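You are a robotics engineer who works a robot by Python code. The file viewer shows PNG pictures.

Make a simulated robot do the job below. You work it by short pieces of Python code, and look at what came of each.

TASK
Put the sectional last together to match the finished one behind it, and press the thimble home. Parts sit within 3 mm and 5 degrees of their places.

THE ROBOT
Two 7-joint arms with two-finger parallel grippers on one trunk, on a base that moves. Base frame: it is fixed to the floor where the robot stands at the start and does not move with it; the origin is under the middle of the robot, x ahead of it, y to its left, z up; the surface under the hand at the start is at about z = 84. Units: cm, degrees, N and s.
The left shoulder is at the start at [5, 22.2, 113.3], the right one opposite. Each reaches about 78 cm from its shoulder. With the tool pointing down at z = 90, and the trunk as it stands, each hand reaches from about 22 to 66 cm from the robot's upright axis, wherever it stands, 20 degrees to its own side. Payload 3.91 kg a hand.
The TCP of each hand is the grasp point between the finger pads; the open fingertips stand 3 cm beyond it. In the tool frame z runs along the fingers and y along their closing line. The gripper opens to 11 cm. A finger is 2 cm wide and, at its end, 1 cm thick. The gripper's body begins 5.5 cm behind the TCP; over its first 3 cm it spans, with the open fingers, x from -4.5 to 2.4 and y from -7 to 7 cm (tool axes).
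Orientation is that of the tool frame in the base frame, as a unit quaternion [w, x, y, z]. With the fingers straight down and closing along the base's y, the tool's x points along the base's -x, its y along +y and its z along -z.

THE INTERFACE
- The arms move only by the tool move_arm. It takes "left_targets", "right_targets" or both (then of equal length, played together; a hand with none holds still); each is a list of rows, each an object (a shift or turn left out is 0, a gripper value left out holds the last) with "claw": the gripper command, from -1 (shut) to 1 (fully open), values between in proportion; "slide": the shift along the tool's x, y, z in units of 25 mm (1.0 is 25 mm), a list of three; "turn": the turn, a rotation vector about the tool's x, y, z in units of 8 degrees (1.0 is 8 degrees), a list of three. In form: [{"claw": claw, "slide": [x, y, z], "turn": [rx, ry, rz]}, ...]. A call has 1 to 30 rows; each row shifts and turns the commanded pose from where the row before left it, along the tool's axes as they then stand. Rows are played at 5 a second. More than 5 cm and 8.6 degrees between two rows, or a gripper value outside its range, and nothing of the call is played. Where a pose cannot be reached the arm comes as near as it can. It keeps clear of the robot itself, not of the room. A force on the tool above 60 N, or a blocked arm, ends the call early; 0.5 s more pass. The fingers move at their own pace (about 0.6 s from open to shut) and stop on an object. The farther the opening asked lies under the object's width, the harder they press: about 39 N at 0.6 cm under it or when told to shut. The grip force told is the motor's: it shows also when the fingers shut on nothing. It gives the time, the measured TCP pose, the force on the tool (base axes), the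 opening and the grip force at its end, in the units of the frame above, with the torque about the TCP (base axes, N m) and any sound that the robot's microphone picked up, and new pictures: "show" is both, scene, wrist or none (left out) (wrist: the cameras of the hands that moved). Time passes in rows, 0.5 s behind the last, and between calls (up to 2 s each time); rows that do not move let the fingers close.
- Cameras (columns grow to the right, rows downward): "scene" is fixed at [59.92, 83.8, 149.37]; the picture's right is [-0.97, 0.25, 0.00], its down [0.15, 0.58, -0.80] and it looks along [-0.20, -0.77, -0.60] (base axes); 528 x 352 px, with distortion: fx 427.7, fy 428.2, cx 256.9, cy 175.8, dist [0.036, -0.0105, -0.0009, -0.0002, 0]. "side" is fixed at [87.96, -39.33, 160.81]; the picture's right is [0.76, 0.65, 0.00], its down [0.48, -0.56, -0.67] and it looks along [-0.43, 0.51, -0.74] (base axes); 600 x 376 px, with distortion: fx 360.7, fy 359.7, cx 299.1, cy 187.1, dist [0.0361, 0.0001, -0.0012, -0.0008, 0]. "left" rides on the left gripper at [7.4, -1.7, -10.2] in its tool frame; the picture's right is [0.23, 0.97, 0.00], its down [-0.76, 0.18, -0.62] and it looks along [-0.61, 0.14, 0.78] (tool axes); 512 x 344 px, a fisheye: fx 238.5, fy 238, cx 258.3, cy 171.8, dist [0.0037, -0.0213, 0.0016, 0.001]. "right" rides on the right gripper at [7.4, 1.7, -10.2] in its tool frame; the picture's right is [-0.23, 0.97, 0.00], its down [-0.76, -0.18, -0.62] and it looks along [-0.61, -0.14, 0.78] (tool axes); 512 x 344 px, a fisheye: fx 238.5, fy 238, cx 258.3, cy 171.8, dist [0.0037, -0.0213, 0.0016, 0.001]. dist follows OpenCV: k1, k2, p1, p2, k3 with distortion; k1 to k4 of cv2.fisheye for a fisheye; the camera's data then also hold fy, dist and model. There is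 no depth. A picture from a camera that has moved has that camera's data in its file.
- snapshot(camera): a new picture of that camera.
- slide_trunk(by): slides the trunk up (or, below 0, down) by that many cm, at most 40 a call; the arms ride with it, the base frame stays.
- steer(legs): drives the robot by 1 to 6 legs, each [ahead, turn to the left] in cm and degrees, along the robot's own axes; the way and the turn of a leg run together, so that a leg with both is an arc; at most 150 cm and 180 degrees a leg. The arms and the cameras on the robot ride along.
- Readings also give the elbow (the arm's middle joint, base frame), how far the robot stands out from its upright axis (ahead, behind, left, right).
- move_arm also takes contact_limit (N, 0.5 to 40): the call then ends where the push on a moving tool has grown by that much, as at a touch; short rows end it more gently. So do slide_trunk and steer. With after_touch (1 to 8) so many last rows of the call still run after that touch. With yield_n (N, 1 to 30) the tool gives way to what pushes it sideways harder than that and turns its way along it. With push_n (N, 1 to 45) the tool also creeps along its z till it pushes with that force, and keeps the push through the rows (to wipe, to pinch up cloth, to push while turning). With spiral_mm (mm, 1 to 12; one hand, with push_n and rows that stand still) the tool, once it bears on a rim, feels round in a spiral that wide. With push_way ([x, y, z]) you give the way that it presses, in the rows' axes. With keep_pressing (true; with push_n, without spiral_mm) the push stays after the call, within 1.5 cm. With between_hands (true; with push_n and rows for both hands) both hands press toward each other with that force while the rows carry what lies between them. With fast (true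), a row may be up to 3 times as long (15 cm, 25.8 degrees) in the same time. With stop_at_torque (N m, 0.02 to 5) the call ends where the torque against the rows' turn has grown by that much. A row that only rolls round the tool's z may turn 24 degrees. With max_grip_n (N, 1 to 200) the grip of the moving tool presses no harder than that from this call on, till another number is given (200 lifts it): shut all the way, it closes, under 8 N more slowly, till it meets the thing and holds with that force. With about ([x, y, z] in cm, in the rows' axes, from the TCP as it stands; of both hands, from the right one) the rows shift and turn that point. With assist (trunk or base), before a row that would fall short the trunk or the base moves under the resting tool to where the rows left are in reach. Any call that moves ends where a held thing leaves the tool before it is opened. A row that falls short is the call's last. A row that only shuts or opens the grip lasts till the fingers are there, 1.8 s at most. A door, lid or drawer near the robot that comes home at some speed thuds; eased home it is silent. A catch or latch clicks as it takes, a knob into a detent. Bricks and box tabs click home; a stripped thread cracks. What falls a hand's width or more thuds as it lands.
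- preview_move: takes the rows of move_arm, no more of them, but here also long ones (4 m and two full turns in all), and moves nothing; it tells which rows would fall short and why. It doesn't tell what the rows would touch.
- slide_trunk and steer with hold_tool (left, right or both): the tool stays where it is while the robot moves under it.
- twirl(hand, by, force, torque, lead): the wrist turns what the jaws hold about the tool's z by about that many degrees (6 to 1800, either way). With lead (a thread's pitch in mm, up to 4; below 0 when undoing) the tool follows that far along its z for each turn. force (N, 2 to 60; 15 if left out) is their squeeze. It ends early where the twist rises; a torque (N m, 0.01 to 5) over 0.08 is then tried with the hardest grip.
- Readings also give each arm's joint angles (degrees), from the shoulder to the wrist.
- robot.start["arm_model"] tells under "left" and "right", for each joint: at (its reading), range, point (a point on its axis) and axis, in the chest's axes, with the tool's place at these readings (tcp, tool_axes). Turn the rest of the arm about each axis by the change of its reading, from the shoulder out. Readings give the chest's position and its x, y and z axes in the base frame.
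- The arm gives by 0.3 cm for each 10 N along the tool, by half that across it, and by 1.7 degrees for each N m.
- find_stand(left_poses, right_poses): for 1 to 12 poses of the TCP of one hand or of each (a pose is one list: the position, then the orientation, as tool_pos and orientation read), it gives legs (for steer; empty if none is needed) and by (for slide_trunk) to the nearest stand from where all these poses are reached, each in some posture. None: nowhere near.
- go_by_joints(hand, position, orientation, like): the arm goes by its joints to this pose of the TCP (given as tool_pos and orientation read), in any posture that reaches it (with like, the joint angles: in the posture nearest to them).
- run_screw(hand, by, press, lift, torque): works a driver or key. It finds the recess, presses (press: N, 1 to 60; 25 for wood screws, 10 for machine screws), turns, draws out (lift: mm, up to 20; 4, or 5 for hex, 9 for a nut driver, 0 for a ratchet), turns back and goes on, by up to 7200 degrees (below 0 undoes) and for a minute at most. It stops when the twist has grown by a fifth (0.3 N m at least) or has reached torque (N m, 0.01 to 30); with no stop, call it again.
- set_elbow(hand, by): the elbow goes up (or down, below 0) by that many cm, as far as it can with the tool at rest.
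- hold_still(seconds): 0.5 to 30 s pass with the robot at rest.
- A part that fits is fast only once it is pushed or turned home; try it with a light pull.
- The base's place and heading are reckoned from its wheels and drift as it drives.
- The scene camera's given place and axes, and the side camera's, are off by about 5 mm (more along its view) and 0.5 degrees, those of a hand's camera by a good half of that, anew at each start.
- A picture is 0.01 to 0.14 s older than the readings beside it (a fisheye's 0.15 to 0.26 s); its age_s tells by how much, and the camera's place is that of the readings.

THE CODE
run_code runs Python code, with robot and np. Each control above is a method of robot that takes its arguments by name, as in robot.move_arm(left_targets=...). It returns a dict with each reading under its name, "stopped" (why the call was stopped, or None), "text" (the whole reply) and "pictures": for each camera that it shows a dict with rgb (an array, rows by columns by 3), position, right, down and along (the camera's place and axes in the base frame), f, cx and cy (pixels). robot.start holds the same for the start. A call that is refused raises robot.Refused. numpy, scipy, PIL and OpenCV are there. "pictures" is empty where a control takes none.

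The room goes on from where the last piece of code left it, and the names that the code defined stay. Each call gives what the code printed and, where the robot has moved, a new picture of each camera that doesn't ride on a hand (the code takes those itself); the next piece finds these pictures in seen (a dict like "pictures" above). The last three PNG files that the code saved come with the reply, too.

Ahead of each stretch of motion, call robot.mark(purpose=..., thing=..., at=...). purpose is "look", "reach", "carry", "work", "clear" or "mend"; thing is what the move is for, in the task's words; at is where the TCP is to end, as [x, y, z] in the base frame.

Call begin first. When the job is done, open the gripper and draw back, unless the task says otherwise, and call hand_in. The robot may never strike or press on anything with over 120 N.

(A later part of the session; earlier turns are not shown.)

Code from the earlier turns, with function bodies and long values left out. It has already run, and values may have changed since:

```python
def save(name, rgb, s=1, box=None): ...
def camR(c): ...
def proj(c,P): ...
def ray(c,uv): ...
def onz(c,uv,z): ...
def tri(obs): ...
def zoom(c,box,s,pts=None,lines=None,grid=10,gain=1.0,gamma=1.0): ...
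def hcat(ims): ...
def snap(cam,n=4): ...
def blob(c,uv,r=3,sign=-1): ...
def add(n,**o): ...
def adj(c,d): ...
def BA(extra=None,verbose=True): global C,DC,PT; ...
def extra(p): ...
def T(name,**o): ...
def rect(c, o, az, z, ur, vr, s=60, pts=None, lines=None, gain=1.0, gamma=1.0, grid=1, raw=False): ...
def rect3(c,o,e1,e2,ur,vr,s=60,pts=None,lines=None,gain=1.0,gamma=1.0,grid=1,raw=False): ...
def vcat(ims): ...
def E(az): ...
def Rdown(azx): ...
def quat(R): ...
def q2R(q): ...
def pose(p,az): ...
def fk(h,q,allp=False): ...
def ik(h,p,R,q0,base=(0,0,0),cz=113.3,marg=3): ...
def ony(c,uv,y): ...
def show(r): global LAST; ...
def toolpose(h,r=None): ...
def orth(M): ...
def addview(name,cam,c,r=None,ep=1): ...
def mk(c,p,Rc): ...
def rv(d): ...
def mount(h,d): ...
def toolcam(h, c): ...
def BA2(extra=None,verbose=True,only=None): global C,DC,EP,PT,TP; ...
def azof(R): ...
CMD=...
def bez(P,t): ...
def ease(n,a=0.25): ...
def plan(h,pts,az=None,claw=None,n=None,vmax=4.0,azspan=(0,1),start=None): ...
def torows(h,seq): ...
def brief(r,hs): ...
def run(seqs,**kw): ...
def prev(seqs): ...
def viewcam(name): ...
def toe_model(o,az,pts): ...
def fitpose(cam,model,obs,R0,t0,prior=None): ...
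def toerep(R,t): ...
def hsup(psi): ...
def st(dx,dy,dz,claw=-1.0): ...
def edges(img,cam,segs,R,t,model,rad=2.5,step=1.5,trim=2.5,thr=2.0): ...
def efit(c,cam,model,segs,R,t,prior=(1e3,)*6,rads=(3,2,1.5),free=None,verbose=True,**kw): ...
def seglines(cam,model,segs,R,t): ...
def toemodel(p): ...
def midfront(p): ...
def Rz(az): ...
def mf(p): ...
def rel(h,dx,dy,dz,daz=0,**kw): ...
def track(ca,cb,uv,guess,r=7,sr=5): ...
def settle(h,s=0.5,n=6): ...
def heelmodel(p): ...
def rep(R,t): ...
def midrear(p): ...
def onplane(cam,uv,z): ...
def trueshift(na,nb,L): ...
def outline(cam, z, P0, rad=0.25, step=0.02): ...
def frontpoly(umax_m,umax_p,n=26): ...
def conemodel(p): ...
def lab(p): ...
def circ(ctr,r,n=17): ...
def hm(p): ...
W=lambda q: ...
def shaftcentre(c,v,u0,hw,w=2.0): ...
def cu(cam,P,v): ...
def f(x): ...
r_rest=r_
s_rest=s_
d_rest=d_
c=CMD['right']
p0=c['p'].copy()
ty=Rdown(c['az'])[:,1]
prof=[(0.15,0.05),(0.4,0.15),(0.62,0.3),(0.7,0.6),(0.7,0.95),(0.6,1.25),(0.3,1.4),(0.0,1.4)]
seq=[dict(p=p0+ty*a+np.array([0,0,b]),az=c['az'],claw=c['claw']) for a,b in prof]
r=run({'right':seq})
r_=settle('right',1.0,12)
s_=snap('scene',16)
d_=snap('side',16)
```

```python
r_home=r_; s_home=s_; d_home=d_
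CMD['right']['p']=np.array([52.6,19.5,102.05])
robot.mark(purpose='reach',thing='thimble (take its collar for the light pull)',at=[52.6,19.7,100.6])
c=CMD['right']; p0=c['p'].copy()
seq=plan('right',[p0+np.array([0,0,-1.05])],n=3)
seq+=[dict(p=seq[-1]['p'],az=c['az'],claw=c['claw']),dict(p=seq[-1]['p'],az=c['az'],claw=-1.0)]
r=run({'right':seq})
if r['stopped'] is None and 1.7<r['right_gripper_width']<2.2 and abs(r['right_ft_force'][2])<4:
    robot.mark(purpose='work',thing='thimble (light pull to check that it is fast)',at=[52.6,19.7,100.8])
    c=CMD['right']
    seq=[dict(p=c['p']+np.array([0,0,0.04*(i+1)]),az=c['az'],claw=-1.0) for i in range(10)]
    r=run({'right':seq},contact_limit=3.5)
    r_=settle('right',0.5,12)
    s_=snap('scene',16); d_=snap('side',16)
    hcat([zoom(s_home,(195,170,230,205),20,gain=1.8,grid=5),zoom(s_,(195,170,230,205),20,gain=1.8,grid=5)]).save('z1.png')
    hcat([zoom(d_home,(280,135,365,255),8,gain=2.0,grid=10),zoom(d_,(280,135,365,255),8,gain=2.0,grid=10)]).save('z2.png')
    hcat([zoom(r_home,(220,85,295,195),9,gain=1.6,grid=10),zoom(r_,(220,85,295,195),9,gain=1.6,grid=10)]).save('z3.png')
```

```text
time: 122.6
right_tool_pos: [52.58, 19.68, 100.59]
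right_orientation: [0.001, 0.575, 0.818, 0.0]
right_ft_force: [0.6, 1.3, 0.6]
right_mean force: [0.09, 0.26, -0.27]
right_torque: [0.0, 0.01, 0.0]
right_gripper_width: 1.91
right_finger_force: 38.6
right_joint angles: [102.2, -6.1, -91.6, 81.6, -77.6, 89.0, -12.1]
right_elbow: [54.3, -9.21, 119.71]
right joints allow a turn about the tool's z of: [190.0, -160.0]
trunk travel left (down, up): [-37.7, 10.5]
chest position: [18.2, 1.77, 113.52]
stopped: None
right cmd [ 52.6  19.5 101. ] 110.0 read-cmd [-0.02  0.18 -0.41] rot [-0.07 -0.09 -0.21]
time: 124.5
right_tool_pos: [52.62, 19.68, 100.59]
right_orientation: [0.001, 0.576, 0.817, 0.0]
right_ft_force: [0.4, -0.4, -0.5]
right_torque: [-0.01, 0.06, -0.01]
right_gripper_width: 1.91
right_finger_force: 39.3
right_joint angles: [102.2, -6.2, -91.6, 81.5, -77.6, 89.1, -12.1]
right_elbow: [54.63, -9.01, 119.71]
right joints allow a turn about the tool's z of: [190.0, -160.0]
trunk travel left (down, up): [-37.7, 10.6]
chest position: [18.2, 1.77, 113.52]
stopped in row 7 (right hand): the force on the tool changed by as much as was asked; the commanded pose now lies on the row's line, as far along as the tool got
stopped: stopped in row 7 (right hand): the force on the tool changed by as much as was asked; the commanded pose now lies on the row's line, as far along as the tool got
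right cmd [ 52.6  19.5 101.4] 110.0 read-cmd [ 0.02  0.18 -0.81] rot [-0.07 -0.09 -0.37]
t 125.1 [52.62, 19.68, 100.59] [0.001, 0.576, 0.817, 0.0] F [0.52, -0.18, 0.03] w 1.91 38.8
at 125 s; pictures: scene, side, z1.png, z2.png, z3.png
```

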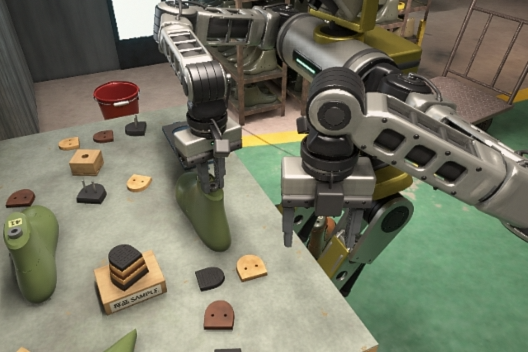

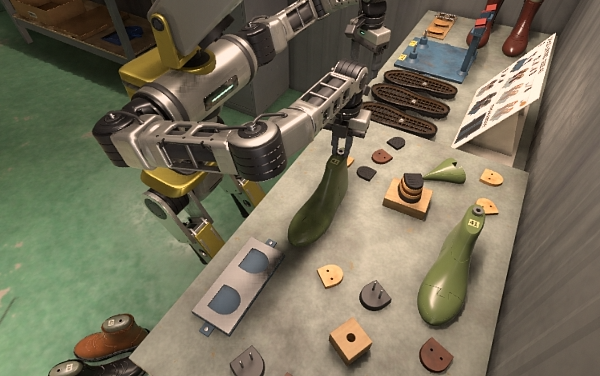

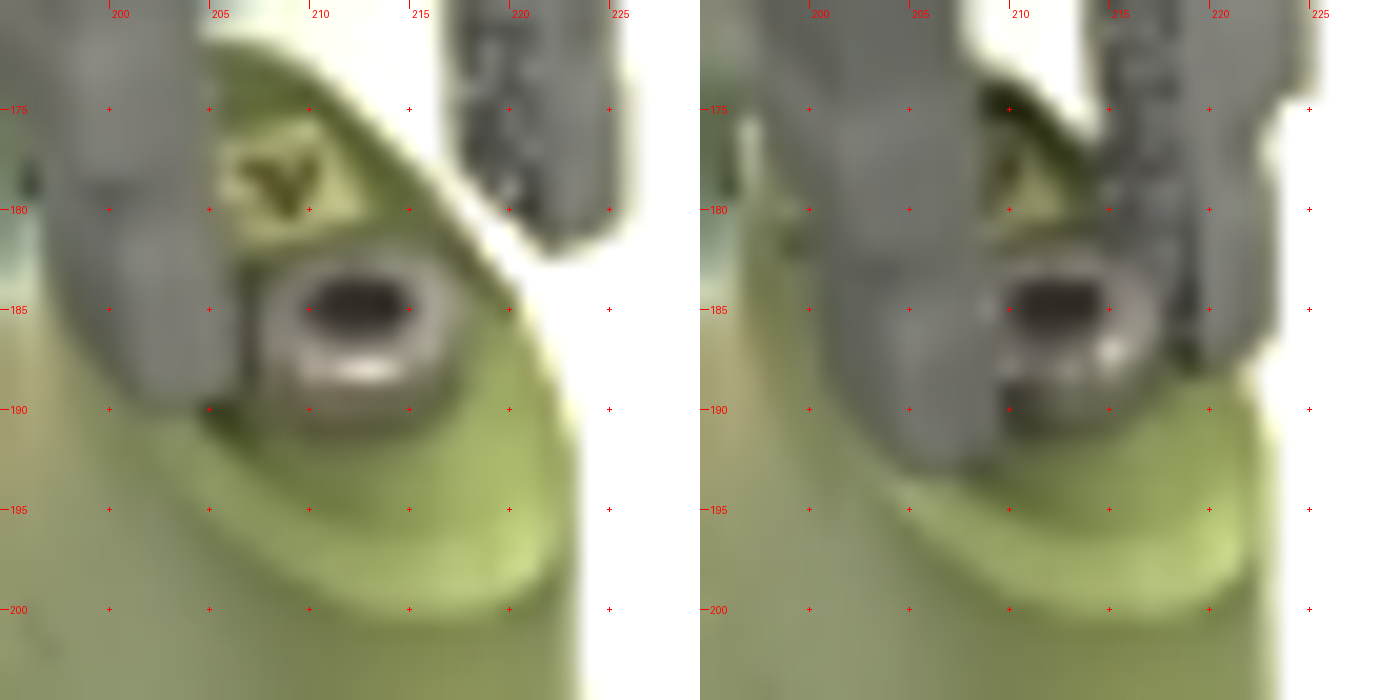

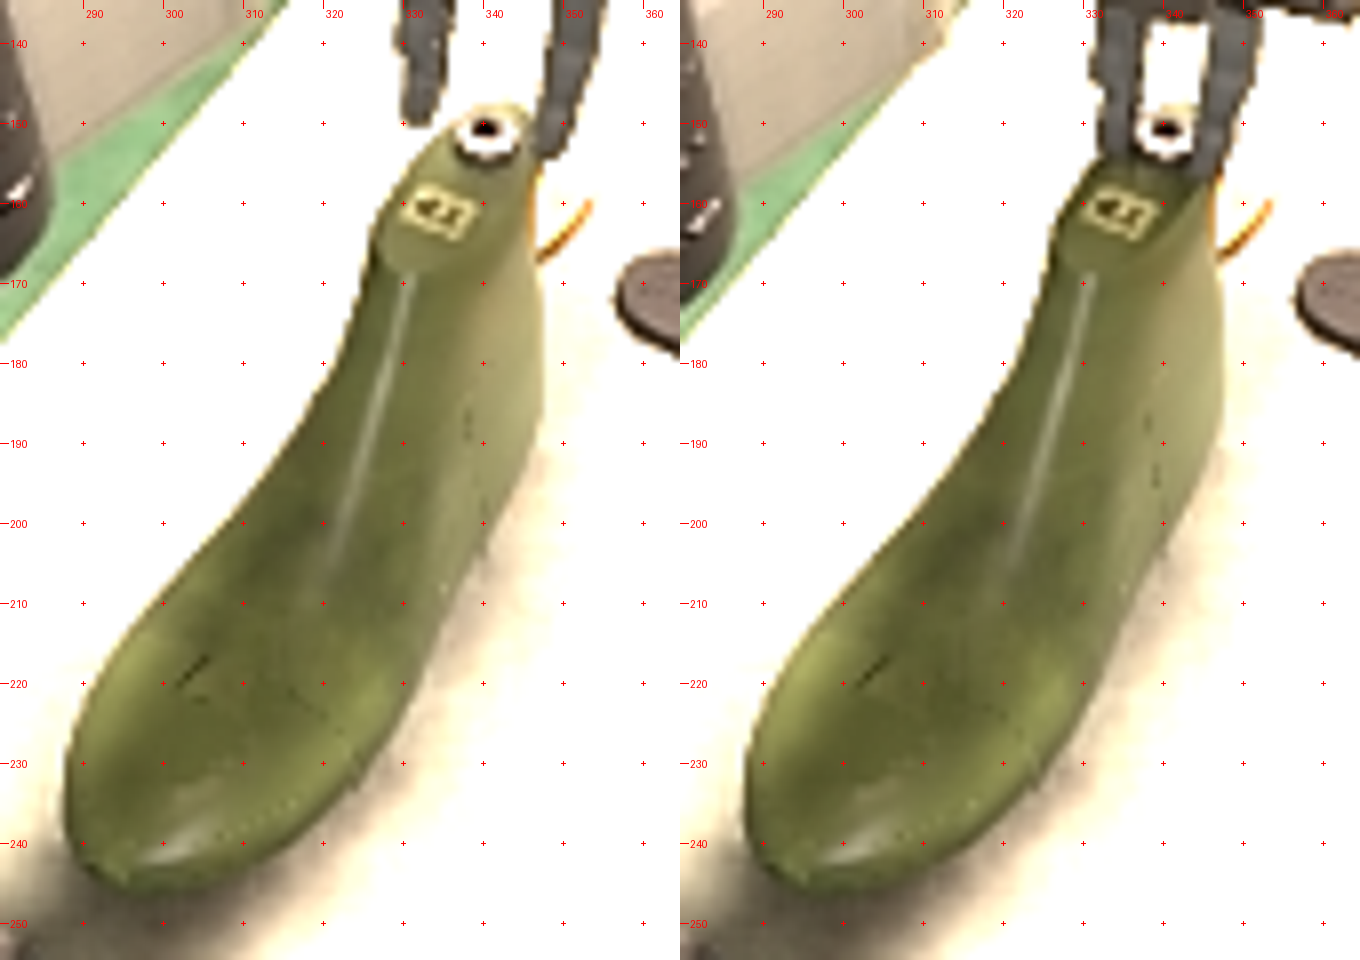

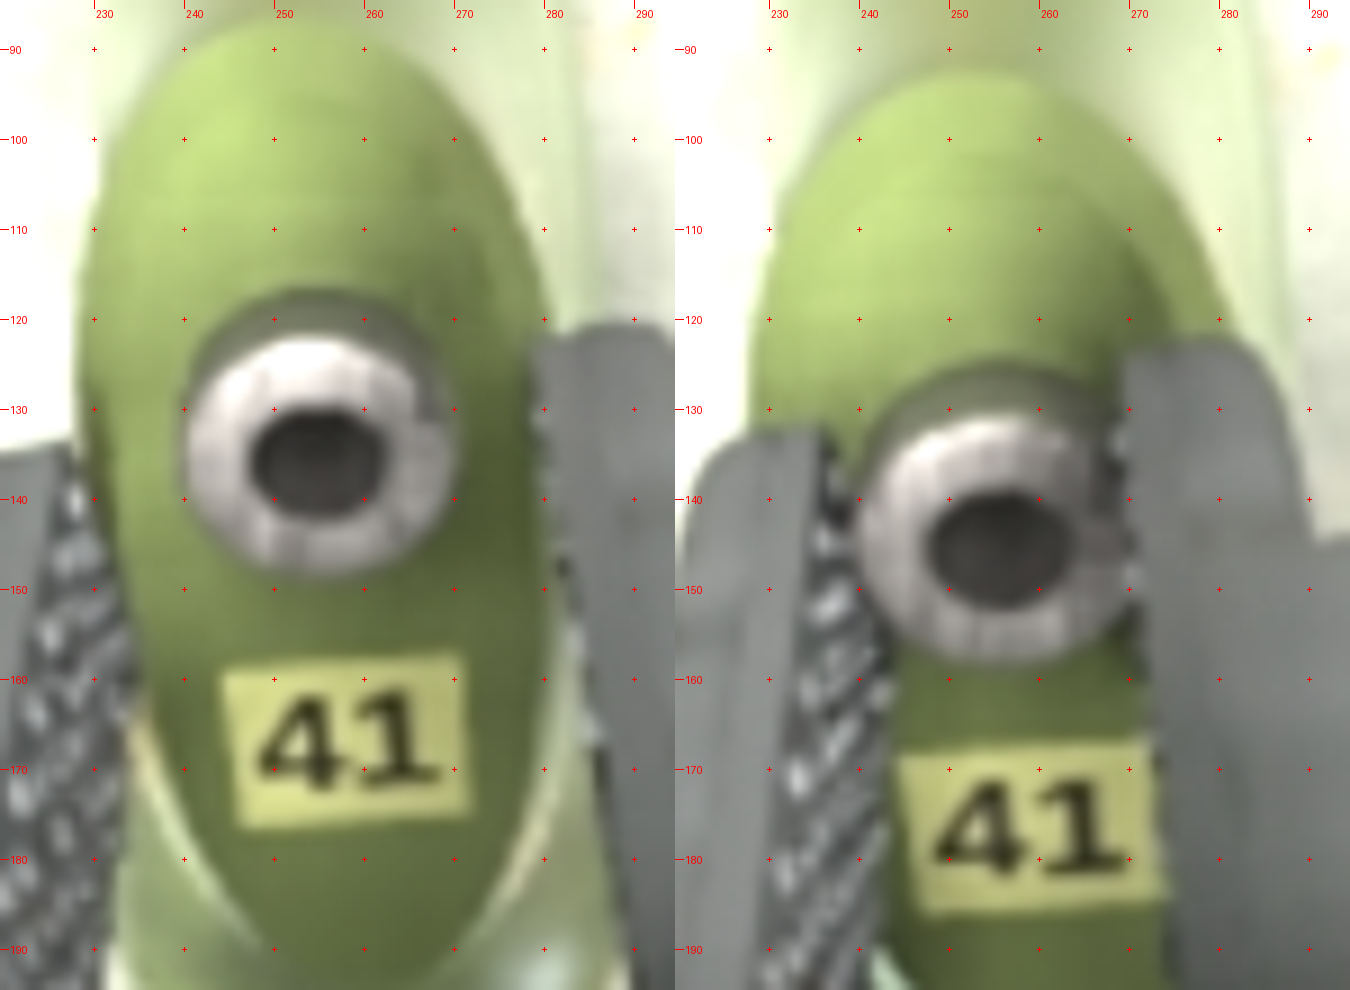

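```python
CMD['right']['p']=np.array([52.6,19.5,101.0])
c=CMD['right']; p0=c['p'].copy()
cl=2*6.0/11-1
op=[dict(p=p0.copy(),az=c['az'],claw=cl)]
seq=op+plan('right',[p0+np.array([0,0,8]),np.array([50,12,113.]),np.array([47,2,113.])],az=100,claw=cl,vmax=4.0,azspan=(0.3,1),start=op[-1])
pv=robot.preview_move(right_targets=torows('right',seq))
print(len(seq),pv['text'])
```

```text
9 every row is in reach
at 125 s; pictures: scene, side
```

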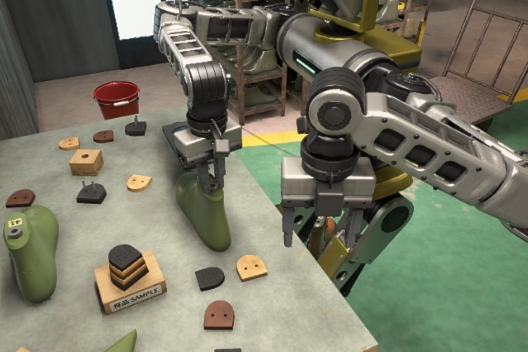

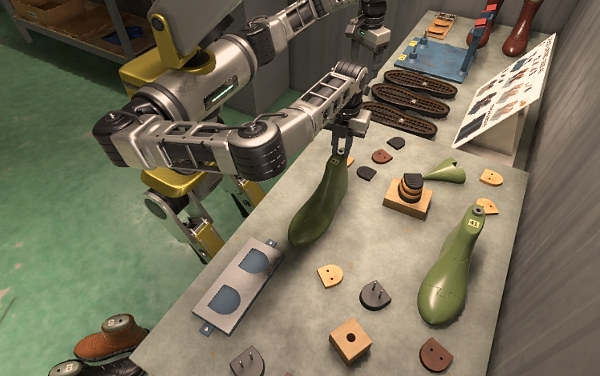

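```python
robot.mark(purpose='clear',thing='sectional last and thimble',at=[47,2,112.6])
r=run({'right':seq})
r_=settle('right',1.0,10)
s_=snap('scene',16); d_=snap('side',16)
hcat([zoom(s_,(165,160,245,260),8,gain=1.6,grid=0),zoom(s_,(0,200,70,310),7,gain=1.3,grid=0)]).save('z1.png')
hcat([zoom(d_,(280,135,365,255),7,gain=1.8,grid=0),zoom(d_,(410,195,500,330),6,gain=1.3,grid=0)]).save('z2.png')
save('z3.png',r_['rgb'],2)
```

```text
time: 127.5
right_tool_pos: [47.03, 2.25, 112.61]
right_orientation: [0.003, 0.645, 0.765, -0.002]
right_ft_force: [0.5, -0.3, 0.5]
right_torque: [-0.01, 0.01, 0.0]
right_gripper_width: 5.97
right_finger_force: 0.1
right_joint angles: [114.4, 24.4, -76.3, 116.1, -59.1, 100.5, 7.7]
right_elbow: [53.63, -25.24, 125.27]
right joints allow a turn about the tool's z of: [210.0, -180.0]
trunk travel left (down, up): [-37.7, 10.6]
chest position: [18.2, 1.76, 113.52]
stopped: None
right cmd [ 47.   2. 113.] 100.0 read-cmd [ 0.03  0.25 -0.39] rot [-0.4  -0.12 -0.27]
t 128.5 [47.08, 2.32, 112.58] [0.003, 0.644, 0.765, -0.002] F [-0.13, 0.05, 0.08] w 5.97 0.0
at 129 s; pictures: scene, side, z1.png, z2.png, z3.png
```

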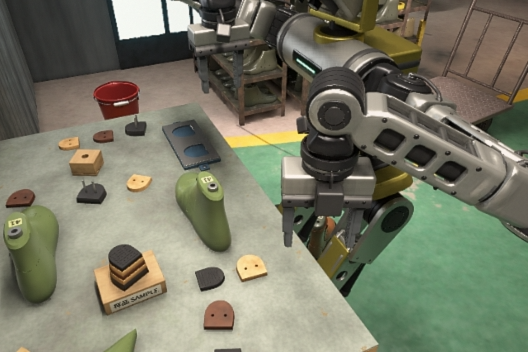

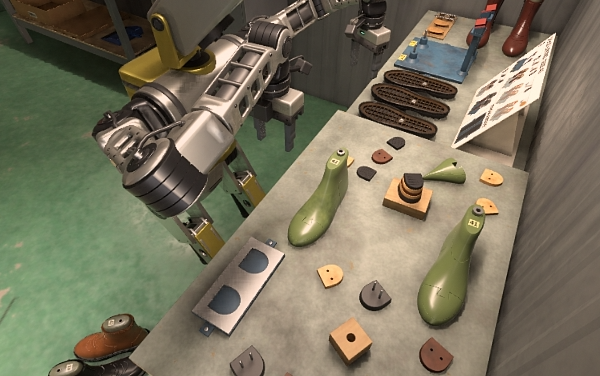

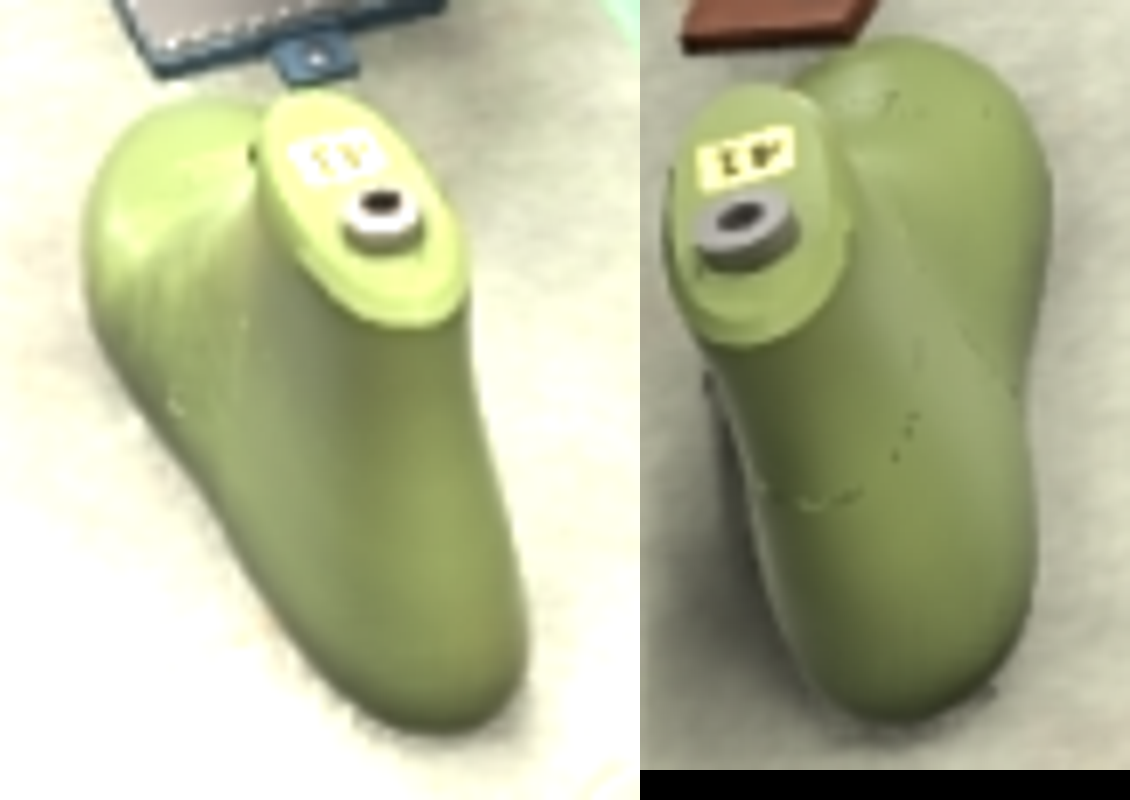

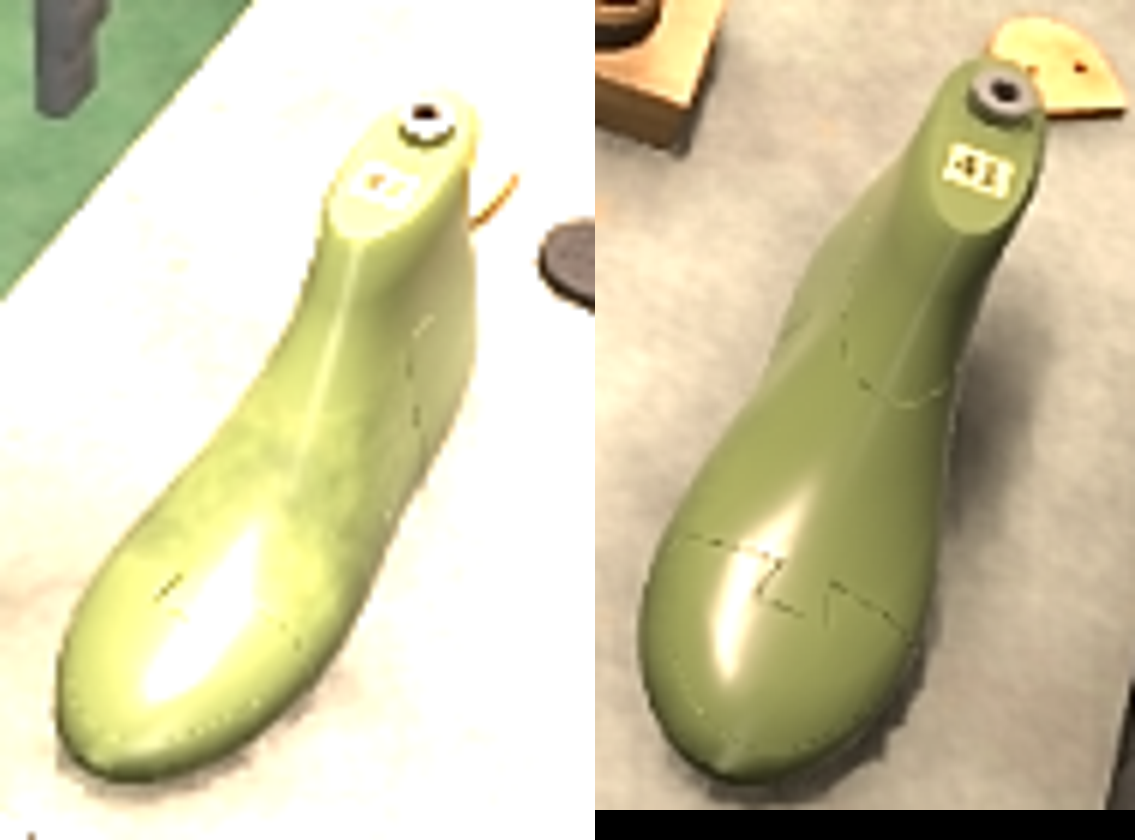

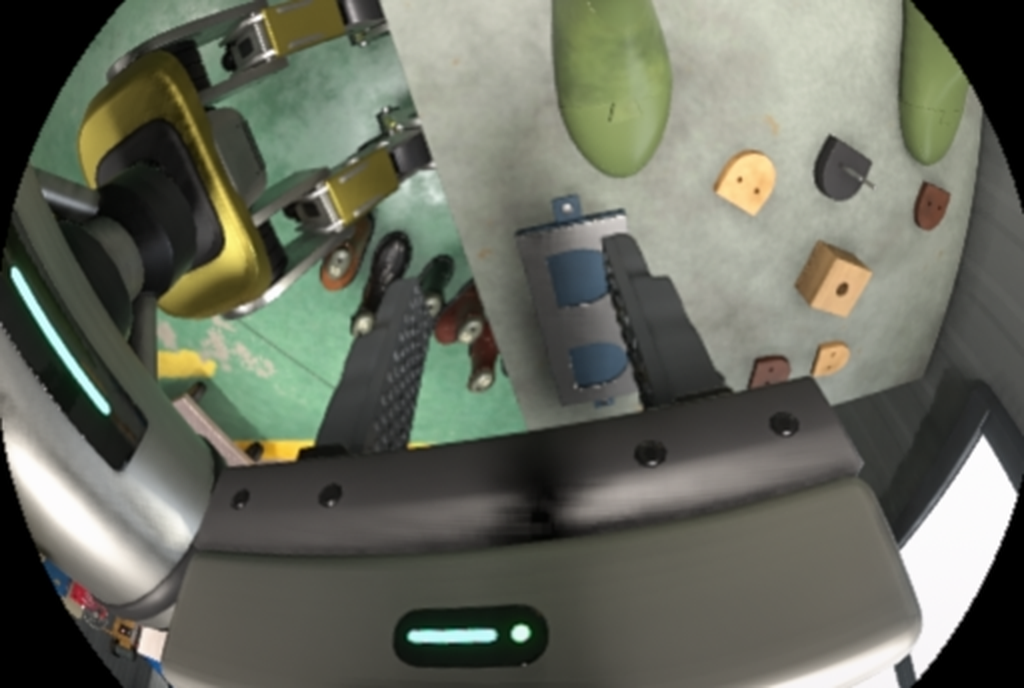

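```python
sp=robot.start['pictures']
hcat([zoom(sp['side']['rgb'],(130,100,540,376),2,grid=0),zoom(d_,(130,100,540,376),2,grid=0)]).save('z1.png')
hcat([zoom(sp['scene']['rgb'],(0,90,380,352),2,grid=0),zoom(s_,(0,90,380,352),2,grid=0)]).save('z2.png')
l_=snap('left',10)
hcat([zoom(d_,(280,135,365,255),7,grid=0),zoom(r_,(265,0,350,100),7,grid=0)]).save('z3.png')
```

```text
at 129 s; pictures: z1.png, z2.png, z3.png
```

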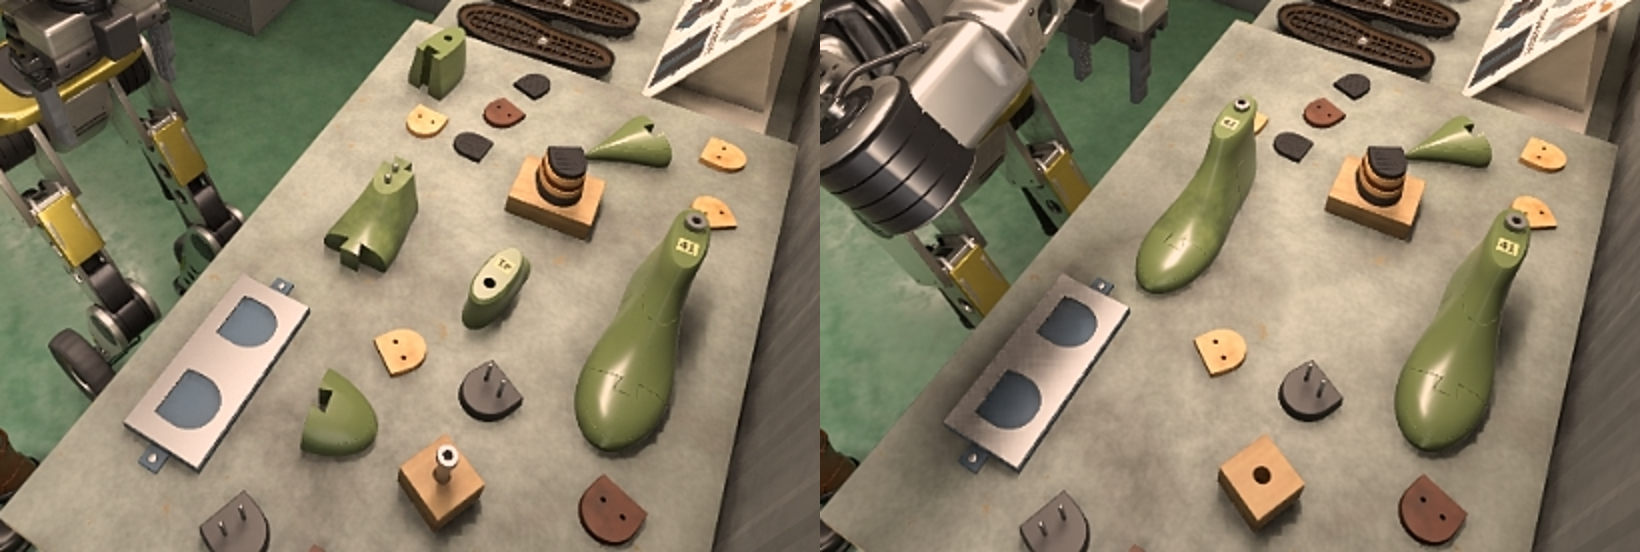

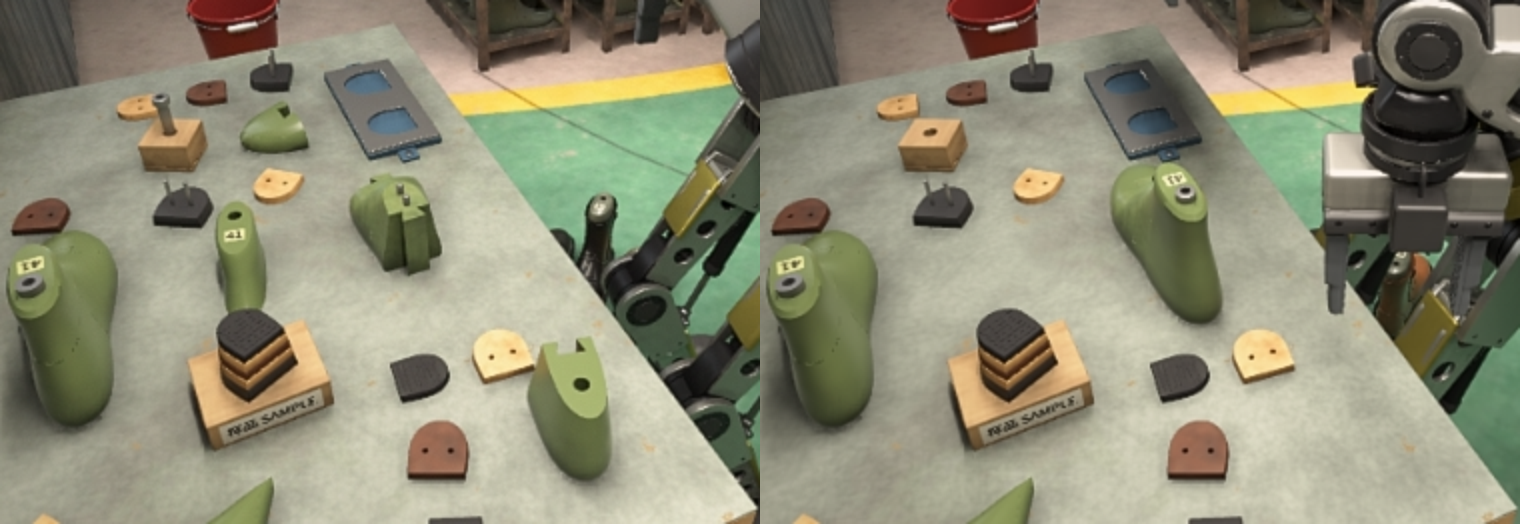

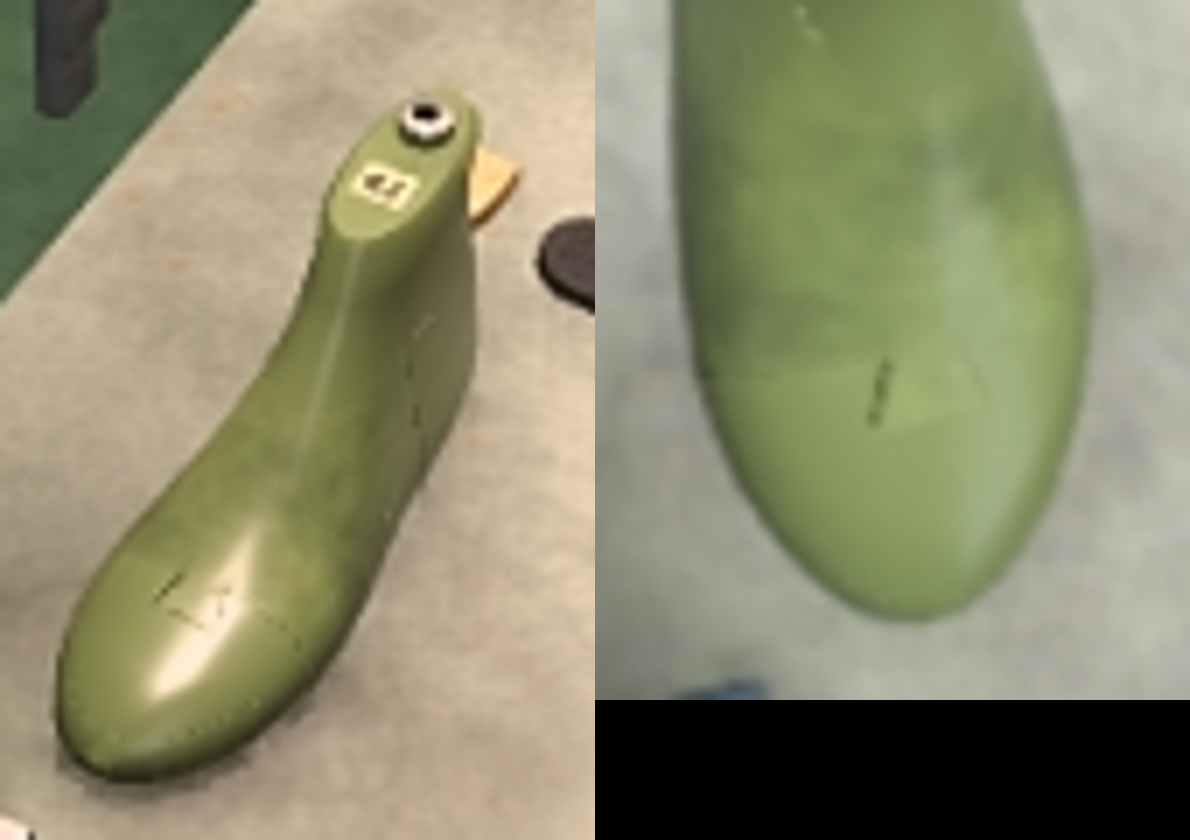

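Request:
hand_in()

```text
Handed in.
```

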